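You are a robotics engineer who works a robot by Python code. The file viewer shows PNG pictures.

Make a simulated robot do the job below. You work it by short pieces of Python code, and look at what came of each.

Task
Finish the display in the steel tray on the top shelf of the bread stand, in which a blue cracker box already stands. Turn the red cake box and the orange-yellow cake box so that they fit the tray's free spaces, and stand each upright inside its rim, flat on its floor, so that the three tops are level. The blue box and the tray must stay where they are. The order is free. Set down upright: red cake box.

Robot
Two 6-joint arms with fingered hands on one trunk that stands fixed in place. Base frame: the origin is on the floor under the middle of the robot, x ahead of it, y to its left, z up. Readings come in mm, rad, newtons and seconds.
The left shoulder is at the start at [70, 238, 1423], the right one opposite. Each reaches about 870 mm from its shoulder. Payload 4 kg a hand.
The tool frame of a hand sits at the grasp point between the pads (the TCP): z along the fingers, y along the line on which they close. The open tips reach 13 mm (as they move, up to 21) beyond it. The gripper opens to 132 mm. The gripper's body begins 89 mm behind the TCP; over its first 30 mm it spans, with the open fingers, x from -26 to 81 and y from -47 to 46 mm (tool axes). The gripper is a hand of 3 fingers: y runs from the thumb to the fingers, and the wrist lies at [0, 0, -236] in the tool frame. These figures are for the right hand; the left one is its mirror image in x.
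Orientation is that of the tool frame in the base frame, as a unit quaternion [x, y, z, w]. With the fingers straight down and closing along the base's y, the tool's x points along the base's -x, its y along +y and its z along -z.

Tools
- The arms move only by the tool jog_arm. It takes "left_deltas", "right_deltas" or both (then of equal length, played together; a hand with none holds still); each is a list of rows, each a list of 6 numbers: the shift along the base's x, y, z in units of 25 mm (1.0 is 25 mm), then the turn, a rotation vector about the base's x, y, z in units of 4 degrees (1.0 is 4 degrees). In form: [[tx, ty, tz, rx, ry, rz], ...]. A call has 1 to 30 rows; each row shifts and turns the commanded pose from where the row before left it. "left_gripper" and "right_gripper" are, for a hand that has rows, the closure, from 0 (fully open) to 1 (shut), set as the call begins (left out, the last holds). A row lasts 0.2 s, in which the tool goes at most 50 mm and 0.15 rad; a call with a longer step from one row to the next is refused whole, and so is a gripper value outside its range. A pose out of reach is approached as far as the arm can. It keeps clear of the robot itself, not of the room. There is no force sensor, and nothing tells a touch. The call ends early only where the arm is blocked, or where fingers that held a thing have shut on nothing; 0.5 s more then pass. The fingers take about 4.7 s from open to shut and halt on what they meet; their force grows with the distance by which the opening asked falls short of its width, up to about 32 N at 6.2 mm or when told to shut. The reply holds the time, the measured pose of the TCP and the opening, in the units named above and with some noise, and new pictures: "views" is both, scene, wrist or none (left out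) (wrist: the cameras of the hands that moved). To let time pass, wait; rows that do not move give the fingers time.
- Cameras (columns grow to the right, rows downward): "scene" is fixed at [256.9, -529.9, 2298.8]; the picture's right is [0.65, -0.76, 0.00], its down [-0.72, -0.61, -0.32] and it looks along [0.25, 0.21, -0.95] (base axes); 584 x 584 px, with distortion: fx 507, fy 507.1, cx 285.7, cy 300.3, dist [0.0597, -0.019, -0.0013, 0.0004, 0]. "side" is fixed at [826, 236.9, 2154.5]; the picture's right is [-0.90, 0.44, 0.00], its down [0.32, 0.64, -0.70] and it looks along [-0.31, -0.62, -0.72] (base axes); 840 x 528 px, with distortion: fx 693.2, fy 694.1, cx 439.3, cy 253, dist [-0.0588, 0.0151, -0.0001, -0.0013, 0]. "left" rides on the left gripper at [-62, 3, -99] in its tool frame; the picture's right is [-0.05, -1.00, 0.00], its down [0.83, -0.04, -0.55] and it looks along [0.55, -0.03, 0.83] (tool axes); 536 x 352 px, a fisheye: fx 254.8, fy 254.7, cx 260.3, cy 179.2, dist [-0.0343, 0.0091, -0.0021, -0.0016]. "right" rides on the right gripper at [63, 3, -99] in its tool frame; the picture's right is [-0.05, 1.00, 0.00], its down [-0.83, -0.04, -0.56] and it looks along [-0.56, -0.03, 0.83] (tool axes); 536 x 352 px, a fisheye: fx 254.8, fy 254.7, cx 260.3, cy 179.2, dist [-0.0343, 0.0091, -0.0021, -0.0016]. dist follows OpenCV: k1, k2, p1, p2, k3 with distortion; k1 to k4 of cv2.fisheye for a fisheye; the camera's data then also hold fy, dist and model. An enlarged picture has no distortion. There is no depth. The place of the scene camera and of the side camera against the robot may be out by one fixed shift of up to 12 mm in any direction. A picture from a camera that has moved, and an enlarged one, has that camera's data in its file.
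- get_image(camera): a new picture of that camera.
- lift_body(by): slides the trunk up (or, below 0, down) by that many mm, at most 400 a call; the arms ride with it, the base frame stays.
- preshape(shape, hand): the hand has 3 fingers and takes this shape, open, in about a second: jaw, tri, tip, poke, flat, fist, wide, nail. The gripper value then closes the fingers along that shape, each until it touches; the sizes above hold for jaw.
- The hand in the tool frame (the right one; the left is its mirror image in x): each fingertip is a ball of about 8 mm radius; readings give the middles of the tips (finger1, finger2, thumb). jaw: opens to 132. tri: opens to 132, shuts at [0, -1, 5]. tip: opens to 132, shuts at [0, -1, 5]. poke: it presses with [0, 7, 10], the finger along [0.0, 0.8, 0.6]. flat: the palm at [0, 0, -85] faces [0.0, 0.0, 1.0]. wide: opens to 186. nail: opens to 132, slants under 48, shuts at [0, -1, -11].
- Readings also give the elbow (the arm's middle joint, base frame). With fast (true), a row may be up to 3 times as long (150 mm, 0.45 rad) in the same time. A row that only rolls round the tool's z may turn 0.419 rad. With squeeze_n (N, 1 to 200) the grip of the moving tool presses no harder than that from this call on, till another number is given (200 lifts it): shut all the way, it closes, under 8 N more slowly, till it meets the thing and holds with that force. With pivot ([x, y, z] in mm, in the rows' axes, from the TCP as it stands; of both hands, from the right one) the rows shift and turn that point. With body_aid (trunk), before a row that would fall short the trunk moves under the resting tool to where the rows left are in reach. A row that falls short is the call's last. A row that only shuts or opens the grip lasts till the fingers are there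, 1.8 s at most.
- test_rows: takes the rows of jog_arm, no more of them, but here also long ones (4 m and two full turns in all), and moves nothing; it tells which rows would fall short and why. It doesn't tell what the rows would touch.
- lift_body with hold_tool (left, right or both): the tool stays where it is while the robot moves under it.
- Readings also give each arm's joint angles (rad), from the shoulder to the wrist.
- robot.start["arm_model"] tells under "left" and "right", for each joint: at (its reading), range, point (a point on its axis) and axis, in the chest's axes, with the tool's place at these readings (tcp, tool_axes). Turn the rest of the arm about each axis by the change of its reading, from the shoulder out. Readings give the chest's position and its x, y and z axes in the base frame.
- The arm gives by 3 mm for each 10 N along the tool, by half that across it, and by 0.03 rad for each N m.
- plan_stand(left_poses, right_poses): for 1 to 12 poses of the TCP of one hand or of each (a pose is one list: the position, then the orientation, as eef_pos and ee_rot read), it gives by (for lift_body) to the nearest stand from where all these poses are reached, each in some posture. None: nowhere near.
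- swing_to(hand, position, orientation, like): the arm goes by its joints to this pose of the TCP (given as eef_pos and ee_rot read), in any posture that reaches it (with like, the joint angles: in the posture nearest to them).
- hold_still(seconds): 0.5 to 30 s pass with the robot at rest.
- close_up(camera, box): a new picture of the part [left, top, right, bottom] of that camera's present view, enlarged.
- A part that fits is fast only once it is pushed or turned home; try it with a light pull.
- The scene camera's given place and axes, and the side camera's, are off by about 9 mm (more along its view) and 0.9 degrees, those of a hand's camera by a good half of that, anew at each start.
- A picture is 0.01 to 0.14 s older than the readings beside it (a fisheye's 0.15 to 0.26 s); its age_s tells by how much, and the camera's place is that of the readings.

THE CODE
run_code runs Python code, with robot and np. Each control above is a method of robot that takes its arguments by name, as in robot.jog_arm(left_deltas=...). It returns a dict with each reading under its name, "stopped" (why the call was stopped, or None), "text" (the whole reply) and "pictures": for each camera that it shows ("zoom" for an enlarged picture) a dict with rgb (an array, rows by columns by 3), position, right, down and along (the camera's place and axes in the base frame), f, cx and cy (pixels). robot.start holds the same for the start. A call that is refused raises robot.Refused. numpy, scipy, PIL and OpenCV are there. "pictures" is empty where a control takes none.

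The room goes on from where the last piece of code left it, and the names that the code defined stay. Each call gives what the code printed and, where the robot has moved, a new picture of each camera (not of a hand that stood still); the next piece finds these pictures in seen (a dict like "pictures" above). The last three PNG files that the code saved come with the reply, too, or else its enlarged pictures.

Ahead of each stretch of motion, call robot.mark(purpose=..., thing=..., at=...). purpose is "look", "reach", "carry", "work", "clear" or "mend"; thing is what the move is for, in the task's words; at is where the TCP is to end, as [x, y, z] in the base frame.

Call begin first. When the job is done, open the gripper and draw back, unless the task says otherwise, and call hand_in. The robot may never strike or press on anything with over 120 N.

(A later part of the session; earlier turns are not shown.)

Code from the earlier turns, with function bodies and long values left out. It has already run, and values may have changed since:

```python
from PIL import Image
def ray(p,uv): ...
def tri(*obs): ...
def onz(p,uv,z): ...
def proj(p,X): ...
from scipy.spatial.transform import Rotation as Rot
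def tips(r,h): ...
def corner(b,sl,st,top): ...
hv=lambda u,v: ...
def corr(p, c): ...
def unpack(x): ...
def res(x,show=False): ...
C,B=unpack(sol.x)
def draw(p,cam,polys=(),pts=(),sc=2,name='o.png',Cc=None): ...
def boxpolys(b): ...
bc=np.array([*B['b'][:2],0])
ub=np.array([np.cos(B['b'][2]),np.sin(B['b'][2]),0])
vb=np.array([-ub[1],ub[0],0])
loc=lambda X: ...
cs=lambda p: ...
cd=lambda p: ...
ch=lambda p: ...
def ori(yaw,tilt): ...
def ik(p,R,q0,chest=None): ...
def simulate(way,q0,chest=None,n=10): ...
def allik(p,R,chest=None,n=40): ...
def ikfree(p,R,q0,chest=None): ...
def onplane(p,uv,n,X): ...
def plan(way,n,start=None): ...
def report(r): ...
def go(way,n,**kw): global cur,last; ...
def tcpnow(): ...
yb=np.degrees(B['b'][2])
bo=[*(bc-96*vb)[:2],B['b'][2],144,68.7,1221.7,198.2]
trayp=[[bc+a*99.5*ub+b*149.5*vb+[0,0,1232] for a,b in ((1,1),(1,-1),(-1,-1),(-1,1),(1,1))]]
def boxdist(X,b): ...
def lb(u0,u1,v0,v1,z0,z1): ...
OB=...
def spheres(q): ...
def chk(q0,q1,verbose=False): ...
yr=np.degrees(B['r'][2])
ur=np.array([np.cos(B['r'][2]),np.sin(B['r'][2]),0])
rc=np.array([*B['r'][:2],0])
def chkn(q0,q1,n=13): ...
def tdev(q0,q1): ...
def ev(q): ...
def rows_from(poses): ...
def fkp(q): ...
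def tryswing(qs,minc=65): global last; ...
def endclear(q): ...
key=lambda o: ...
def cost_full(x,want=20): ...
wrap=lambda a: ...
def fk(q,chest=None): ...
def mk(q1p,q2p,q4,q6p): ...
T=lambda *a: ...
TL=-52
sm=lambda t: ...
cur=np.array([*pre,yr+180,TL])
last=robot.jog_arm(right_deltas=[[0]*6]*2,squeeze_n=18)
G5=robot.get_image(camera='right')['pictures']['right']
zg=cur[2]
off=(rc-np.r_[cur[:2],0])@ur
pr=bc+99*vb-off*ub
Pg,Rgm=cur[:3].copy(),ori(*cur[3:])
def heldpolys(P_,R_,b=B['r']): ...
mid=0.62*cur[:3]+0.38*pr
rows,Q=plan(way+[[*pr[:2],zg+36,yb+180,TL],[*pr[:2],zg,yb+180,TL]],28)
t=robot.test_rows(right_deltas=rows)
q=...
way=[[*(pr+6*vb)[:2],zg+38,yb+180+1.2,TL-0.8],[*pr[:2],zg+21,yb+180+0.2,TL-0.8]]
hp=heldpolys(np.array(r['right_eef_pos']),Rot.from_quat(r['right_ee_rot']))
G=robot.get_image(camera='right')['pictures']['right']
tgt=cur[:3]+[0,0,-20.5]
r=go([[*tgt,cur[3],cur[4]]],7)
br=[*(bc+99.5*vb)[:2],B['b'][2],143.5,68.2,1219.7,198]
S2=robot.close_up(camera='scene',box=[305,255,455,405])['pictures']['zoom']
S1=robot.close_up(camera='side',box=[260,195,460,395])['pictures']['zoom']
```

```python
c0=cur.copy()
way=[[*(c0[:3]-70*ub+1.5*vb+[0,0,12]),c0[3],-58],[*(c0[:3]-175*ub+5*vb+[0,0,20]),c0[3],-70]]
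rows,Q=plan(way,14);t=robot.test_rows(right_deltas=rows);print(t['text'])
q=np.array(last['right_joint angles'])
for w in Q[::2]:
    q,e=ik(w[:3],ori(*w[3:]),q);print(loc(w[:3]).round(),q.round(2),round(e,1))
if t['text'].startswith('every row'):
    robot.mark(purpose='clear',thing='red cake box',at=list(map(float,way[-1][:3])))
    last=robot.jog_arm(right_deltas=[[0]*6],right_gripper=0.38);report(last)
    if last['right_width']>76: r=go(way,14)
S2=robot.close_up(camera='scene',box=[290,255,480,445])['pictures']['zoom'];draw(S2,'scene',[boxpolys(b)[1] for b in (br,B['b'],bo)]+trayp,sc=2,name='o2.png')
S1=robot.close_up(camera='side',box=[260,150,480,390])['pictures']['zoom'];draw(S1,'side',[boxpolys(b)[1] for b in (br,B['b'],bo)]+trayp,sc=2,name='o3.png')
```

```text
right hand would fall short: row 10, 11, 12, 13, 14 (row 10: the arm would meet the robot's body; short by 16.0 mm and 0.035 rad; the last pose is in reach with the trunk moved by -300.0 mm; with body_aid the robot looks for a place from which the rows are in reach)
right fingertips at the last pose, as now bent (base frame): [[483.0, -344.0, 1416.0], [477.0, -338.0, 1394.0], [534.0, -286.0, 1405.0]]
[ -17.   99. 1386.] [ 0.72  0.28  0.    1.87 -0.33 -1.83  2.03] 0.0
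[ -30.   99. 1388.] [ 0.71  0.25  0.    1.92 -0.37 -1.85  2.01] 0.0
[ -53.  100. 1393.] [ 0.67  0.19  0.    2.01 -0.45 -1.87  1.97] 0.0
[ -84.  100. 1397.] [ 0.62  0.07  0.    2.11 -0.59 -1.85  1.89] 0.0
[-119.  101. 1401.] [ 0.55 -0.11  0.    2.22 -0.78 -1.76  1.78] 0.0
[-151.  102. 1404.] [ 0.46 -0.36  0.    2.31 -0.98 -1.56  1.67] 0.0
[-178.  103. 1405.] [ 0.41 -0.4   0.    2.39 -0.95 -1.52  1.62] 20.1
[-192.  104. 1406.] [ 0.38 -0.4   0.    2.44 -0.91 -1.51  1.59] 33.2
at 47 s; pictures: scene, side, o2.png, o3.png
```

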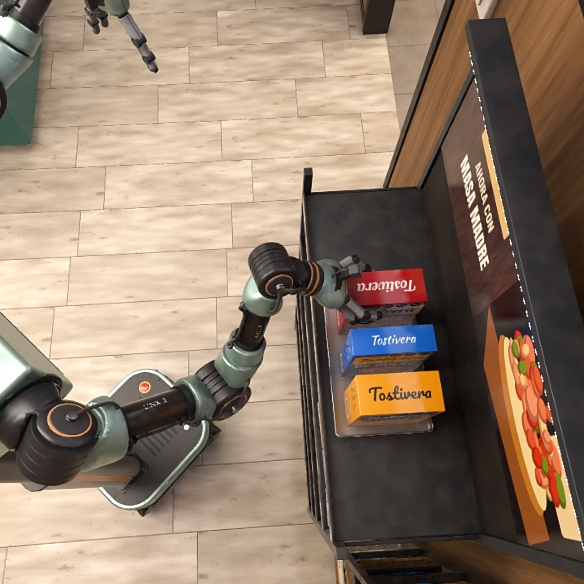

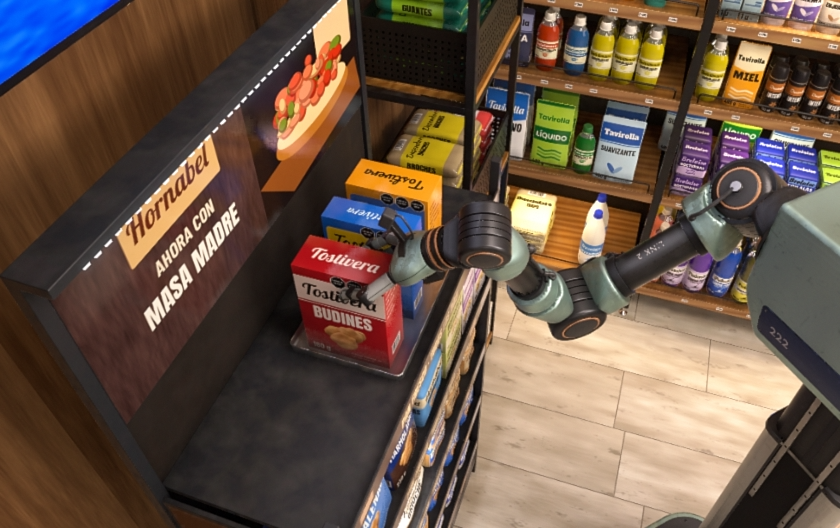

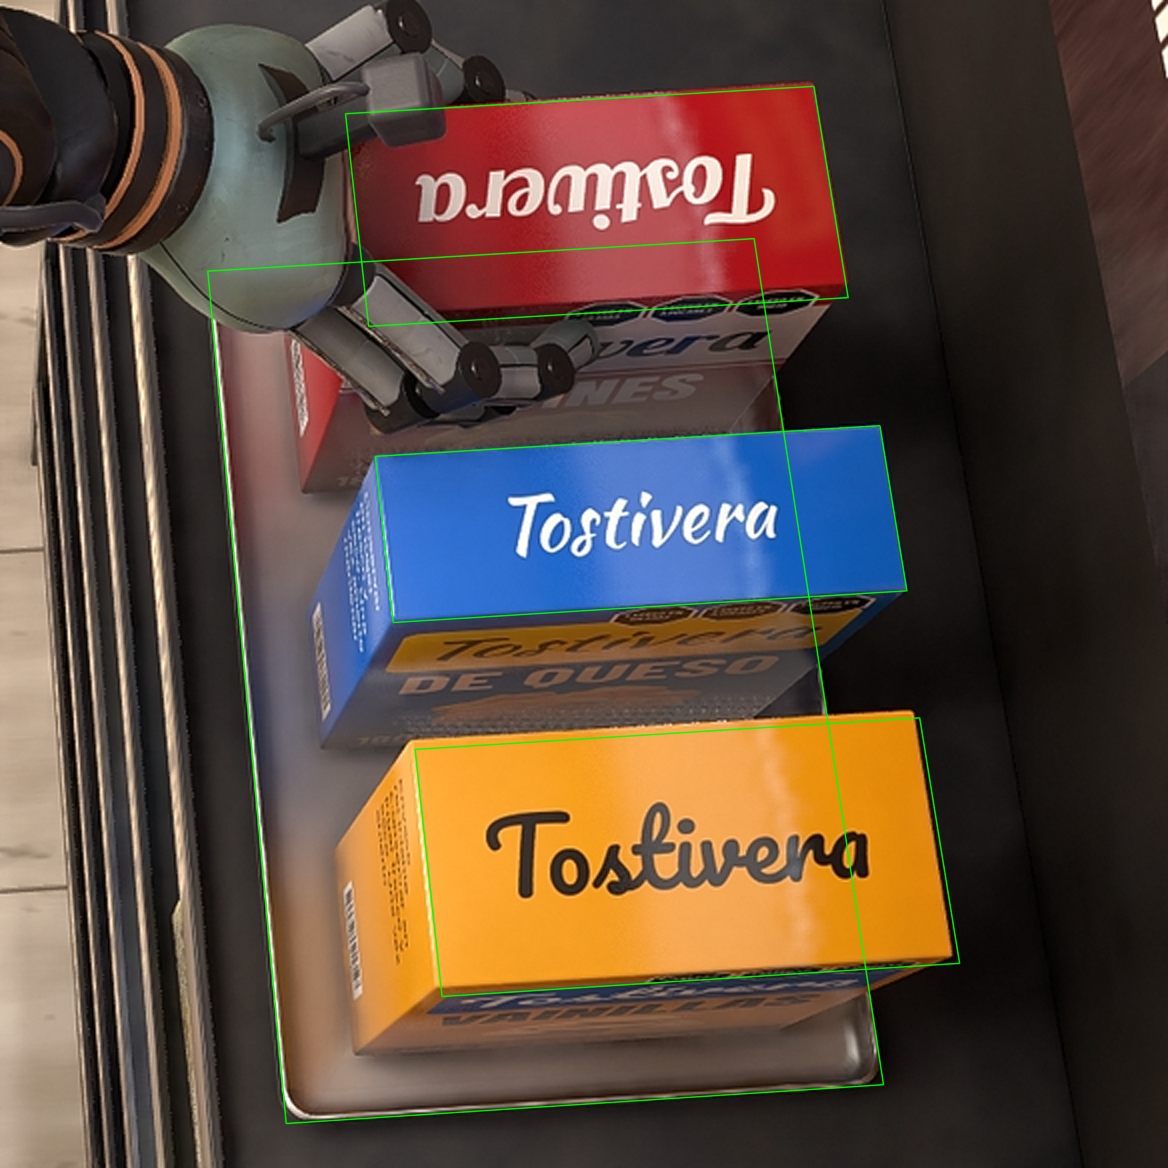

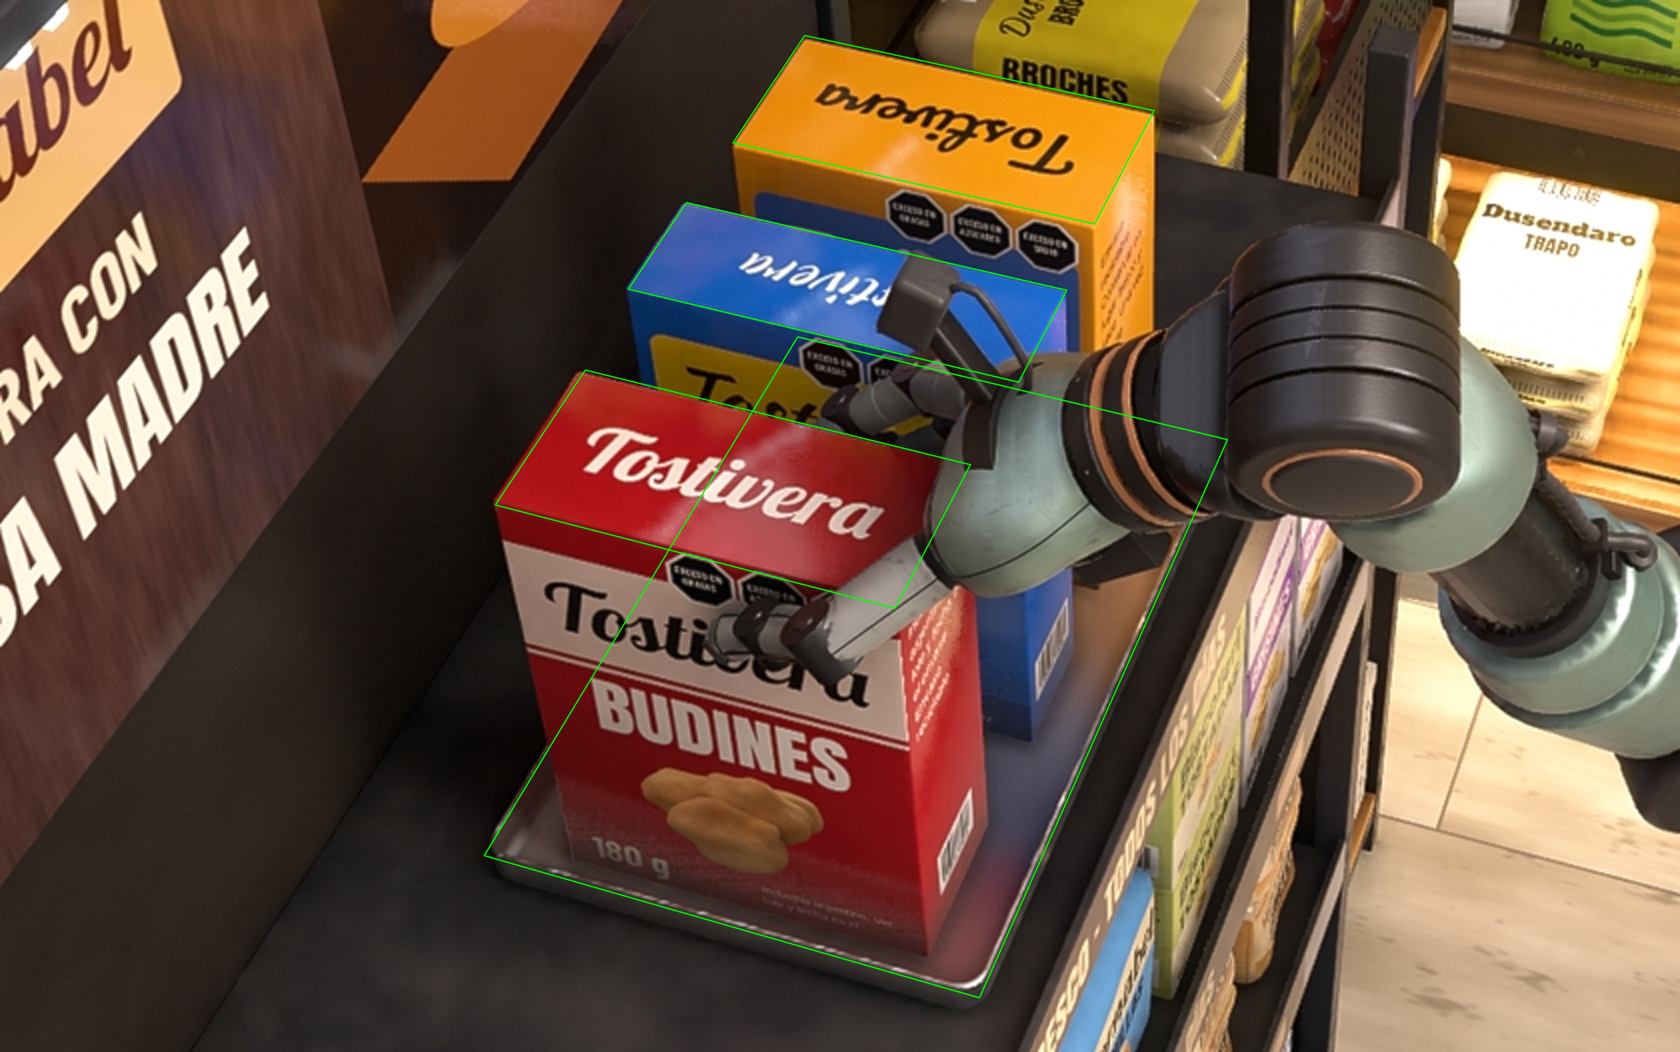

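```python
way=[[*(c0[:3]-42*ub+1.0*vb+[0,0,62]),c0[3],-68],[*(c0[:3]-62*ub+1.5*vb+[0,0,82]),c0[3]+1,-75],[555,-300,1500,172,-85]]
rows,Q=plan(way,18);t=robot.test_rows(right_deltas=rows);print(t['text'])
q=np.array(last['right_joint angles']);okp=True
for w in Q:
    q,e=ik(w[:3],ori(*w[3:]),q);print(loc(w[:3]).round(),w[3:].round(),q.round(2),round(e,1));okp&=e<1 and q[5]>-1.97
if okp and t['text'].startswith('every row'):
    robot.mark(purpose='clear',thing='red cake box',at=list(map(float,way[-1][:3])))
    last=robot.jog_arm(right_deltas=[[0]*6],right_gripper=0.38);report(last)
    if last['right_width']>76:
        k=int(np.argmax(Q[:,2]>1458))
        last=robot.jog_arm(right_deltas=rows[:k]);cur=Q[k].copy();report(last)
        if last['stopped'] is None:
            last=robot.jog_arm(right_deltas=rows[k:],right_gripper=0.0);cur=Q[-1].copy();report(last)
F2=robot.close_up(camera='scene',box=[290,255,480,445])['pictures']['zoom'];draw(F2,'scene',[boxpolys(B['b'])[1]]+trayp,sc=2,name='o2.png')
F1=robot.close_up(camera='side',box=[260,150,480,390])['pictures']['zoom'];draw(F1,'side',[boxpolys(B['b'])[1]]+trayp,sc=2,name='o3.png')
```

```text
every row is in reach
right fingertips at the last pose, as now bent (base frame): [[556.0, -337.0, 1512.0], [554.0, -337.0, 1489.0], [565.0, -260.0, 1501.0]]
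[ -17.   99. 1386.] [135. -53.] [ 0.72  0.28  0.    1.87 -0.33 -1.83  2.03] 0.0
[ -20.   99. 1390.] [135. -54.] [ 0.72  0.27  0.    1.89 -0.35 -1.83  2.02] 0.0
[ -24.   99. 1398.] [135. -55.] [ 0.72  0.25  0.    1.91 -0.38 -1.82  2.01] 0.0
[ -30.   99. 1407.] [135. -57.] [ 0.71  0.23  0.    1.95 -0.42 -1.81  1.99] 0.0
[ -37.   99. 1417.] [135. -60.] [ 0.7   0.2   0.    1.98 -0.47 -1.8   1.96] 0.0
[ -45.  100. 1429.] [135. -63.] [ 0.69  0.17  0.    2.02 -0.53 -1.77  1.93] 0.0
[ -53.  100. 1440.] [135. -66.] [ 0.68  0.13  0.    2.06 -0.59 -1.74  1.9 ] 0.0
[ -62.  100. 1450.] [135. -69.] [ 0.66  0.08  0.    2.1  -0.65 -1.69  1.87] 0.0
[ -70.  100. 1460.] [135. -72.] [ 0.64  0.04  0.    2.14 -0.7  -1.63  1.84] 0.0
[ -79.  101. 1468.] [136. -75.] [ 0.61 -0.    0.    2.18 -0.74 -1.58  1.81] 0.0
[ -90.  104. 1474.] [138. -77.] [ 0.59 -0.05  0.    2.22 -0.75 -1.53  1.77] 0.0
[-100.  108. 1480.] [141. -79.] [ 0.56 -0.07  0.    2.27 -0.72 -1.49  1.73] 0.0
[-112.  114. 1486.] [145. -81.] [ 0.54 -0.07  0.    2.33 -0.65 -1.48  1.69] 0.0
[-123.  121. 1490.] [150. -82.] [ 0.51 -0.04  0.    2.39 -0.54 -1.48  1.67] 0.0
[-134.  128. 1494.] [156. -83.] [ 0.49  0.03  0.    2.43 -0.41 -1.5   1.68] 0.0
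[-144.  135. 1497.] [161. -84.] [ 0.48  0.12  0.    2.47 -0.26 -1.51  1.72] 0.0
[-153.  141. 1498.] [166. -85.] [ 0.46  0.22  0.    2.49 -0.13 -1.51  1.79] 0.0
[-159.  146. 1499.] [170. -85.] [ 0.45  0.31  0.    2.5  -0.02 -1.5   1.85] 0.0
[-163.  150. 1500.] [172. -85.] [ 0.44  0.38  0.    2.51  0.06 -1.48  1.9 ] 0.0
t 48.3 stopped None pos [620.9, -439.0, 1386.8] err [-1.209 -0.057  1.1  ] rot err deg [-0.42   0.121 -0.249] 
width 81.8 tips [[11.0, 48.6, 5.0], [-11.3, 49.3, 4.6], [-0.4, -50.2, 4.8]] 
q [0.723, 0.271, 0.0, 1.888, -0.347, -1.845, 2.019] chest [4.4, -0.9, 1486.7]
t 50.8 stopped None pos [584.5, -403.4, 1458.1] err [-0.66  -2.321 -1.693] rot err deg [ 0.136  0.225 -0.227] 
width 82.1 tips [[11.0, 48.6, 5.0], [-11.3, 49.3, 4.6], [-0.4, -50.2, 4.8]] 
q [0.637, 0.035, 0.0, 2.155, -0.703, -1.641, 1.829] chest [3.9, 0.6, 1488.3]
t 53.3 stopped None pos [556.4, -302.3, 1499.8] err [ 1.4 -2.3 -0.2] rot err deg [-0.124 -0.033 -0.357] 
width 130.7 tips [[11.6, 74.0, 4.7], [-11.7, 74.0, 4.8], [-0.2, -74.1, 3.9]] 
q [0.454, 0.36, 0.0, 2.517, 0.044, -1.501, 1.885] chest [4.6, -0.7, 1487.5]
at 53 s; pictures: scene, right, side, o2.png, o3.png
```

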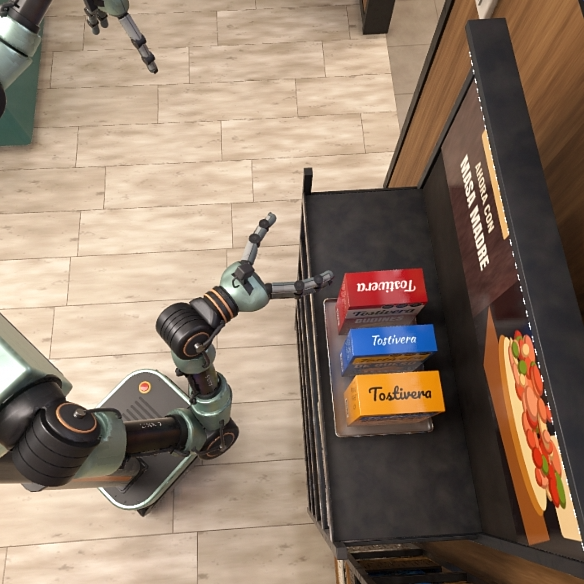

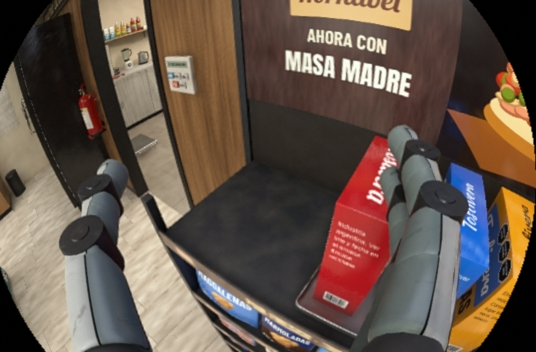

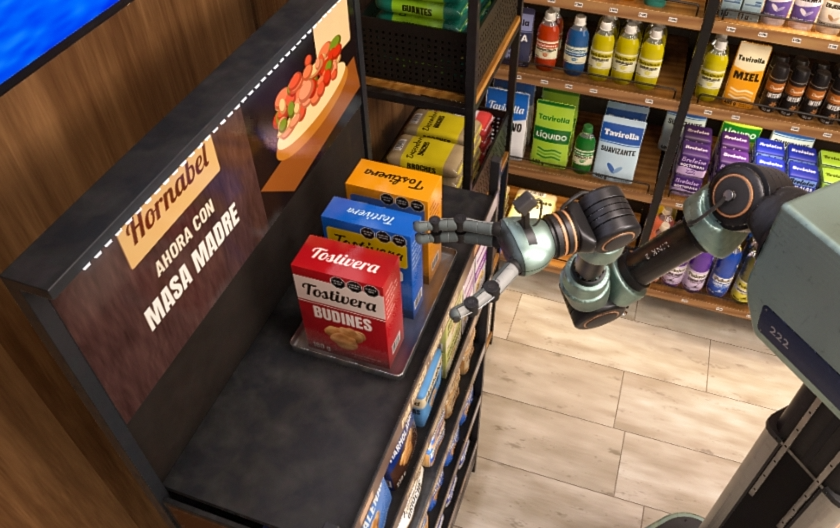

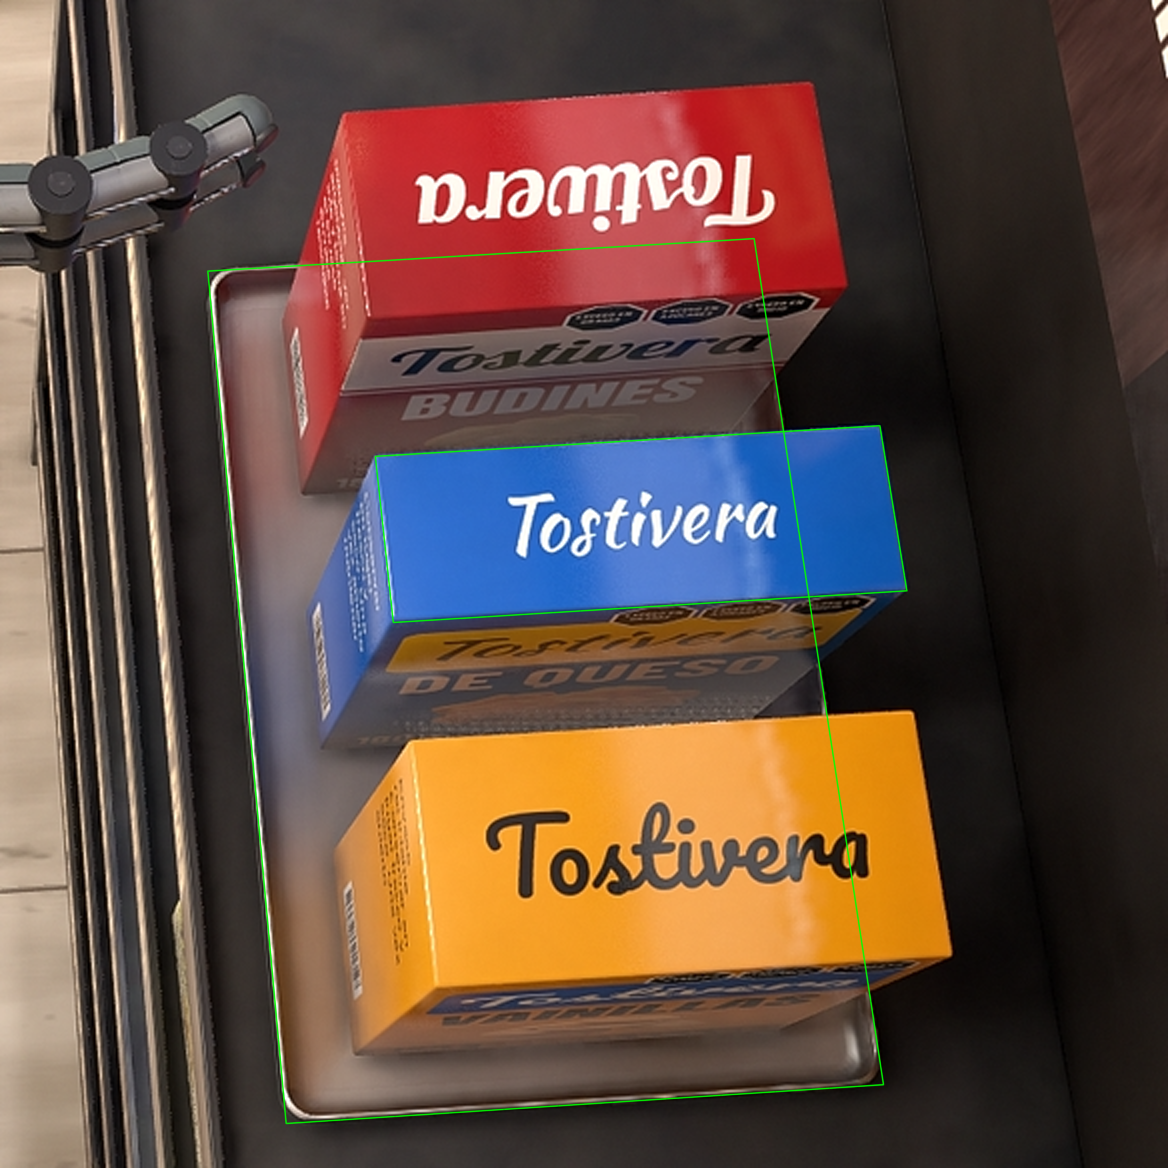

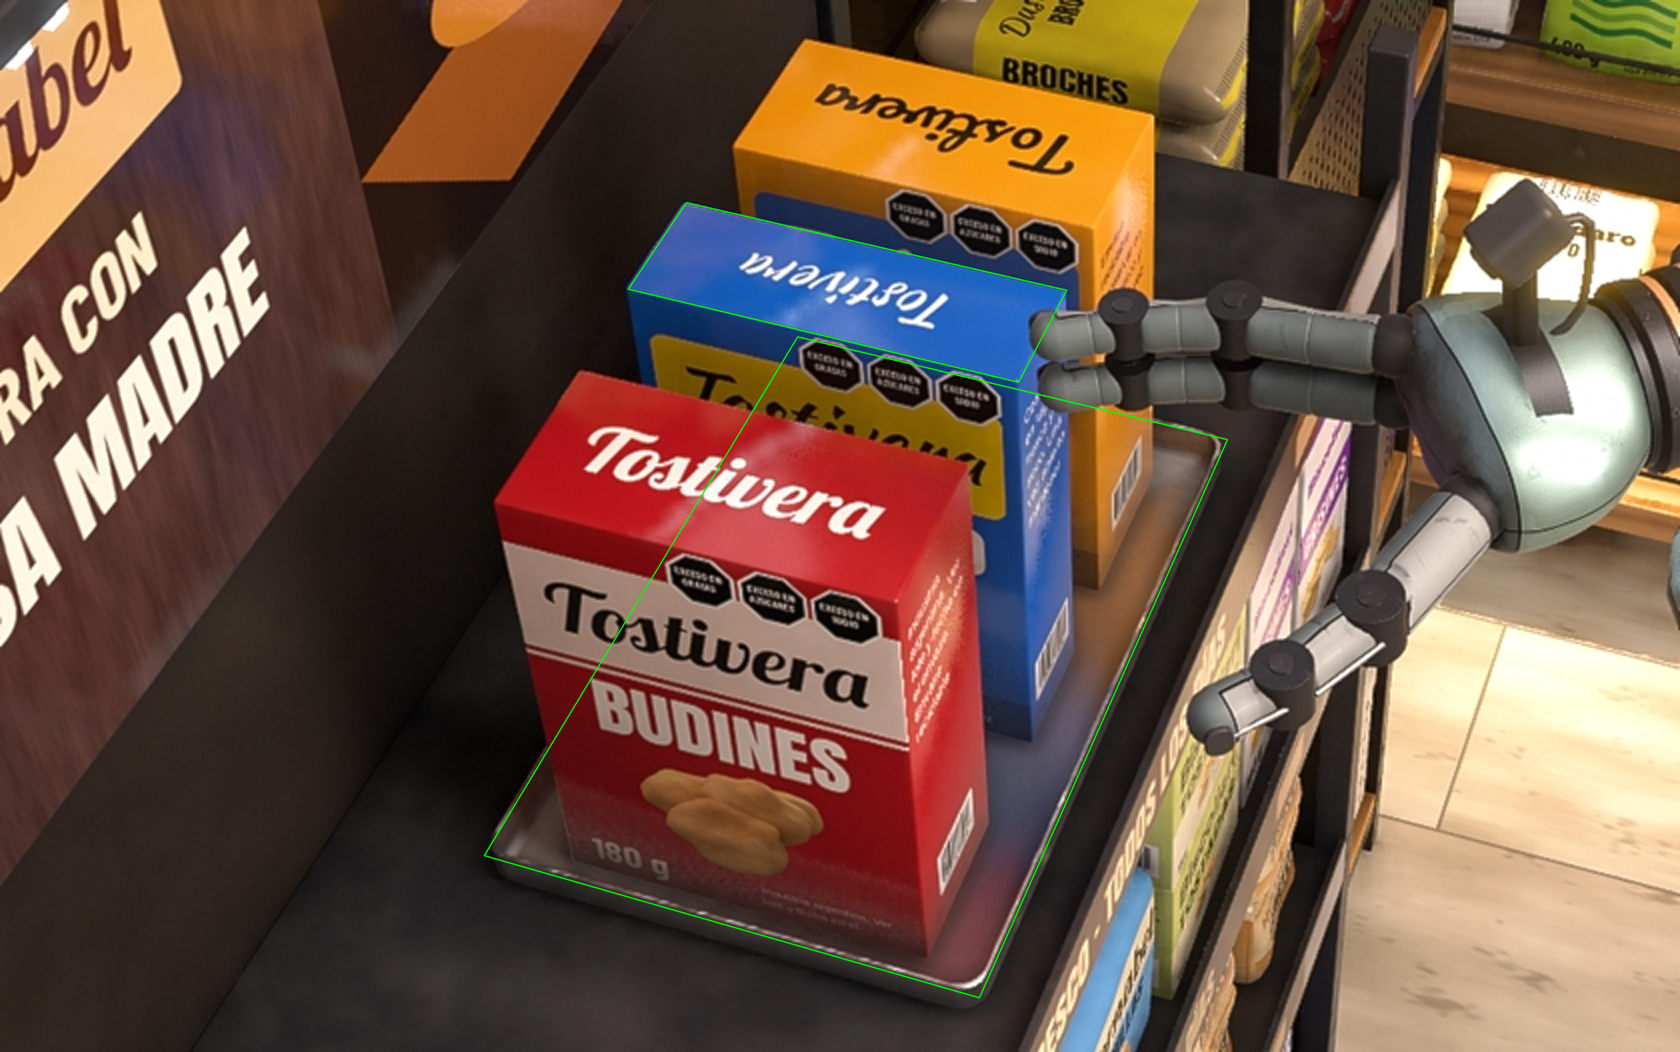

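```python
fin={'red':[((812,82),(495,502)),((847,284),(581,371)),((369,313),(967,463)),((343,112),(896,602))],
     'blue':[((880,426),(628,289)),((906,590),(686,203)),((393,621),(1066,290)),((376,456),(1019,382))],
     'orange':[((914,710),(733,147)),((953,956),(805,40)),((437,989),(1153,114)),((411,741),(1095,227))]}
for k,v in fin.items():
    X=np.array([loc(tri((cs(F2),hv(*a)),(cd(F1),hv(*b)))[0]) for a,b in v]);print(k);print(X.round(1),'thickness',np.linalg.norm(X[0]-X[1]).round(1),np.linalg.norm(X[2]-X[3]).round(1))
print('tips to red',boxdist(tips(last,'right'),br))
```

```text
red
[[  71.   134.2 1419.7]
 [  71.4   68.7 1420.2]
 [ -71.7   68.2 1421.1]
 [ -72.4  133.1 1420.2]] thickness 65.5 64.9
blue
[[  74.5   24.6 1419.5]
 [  74.3  -24.6 1419.6]
 [ -74.2  -24.5 1420. ]
 [ -74.2   24.7 1419.7]] thickness 49.3 49.2
orange
[[  70.9  -59.4 1419.7]
 [  70.9 -128.3 1419.2]
 [ -72.7 -128.3 1419.7]
 [ -72.9  -59.4 1420.4]] thickness 68.9 68.9
tips to red [101.642  81.579 171.721]
at 53 s; pictures: none, as the robot has not moved
```

Request:
hand_in()

```text
Handed in.
```

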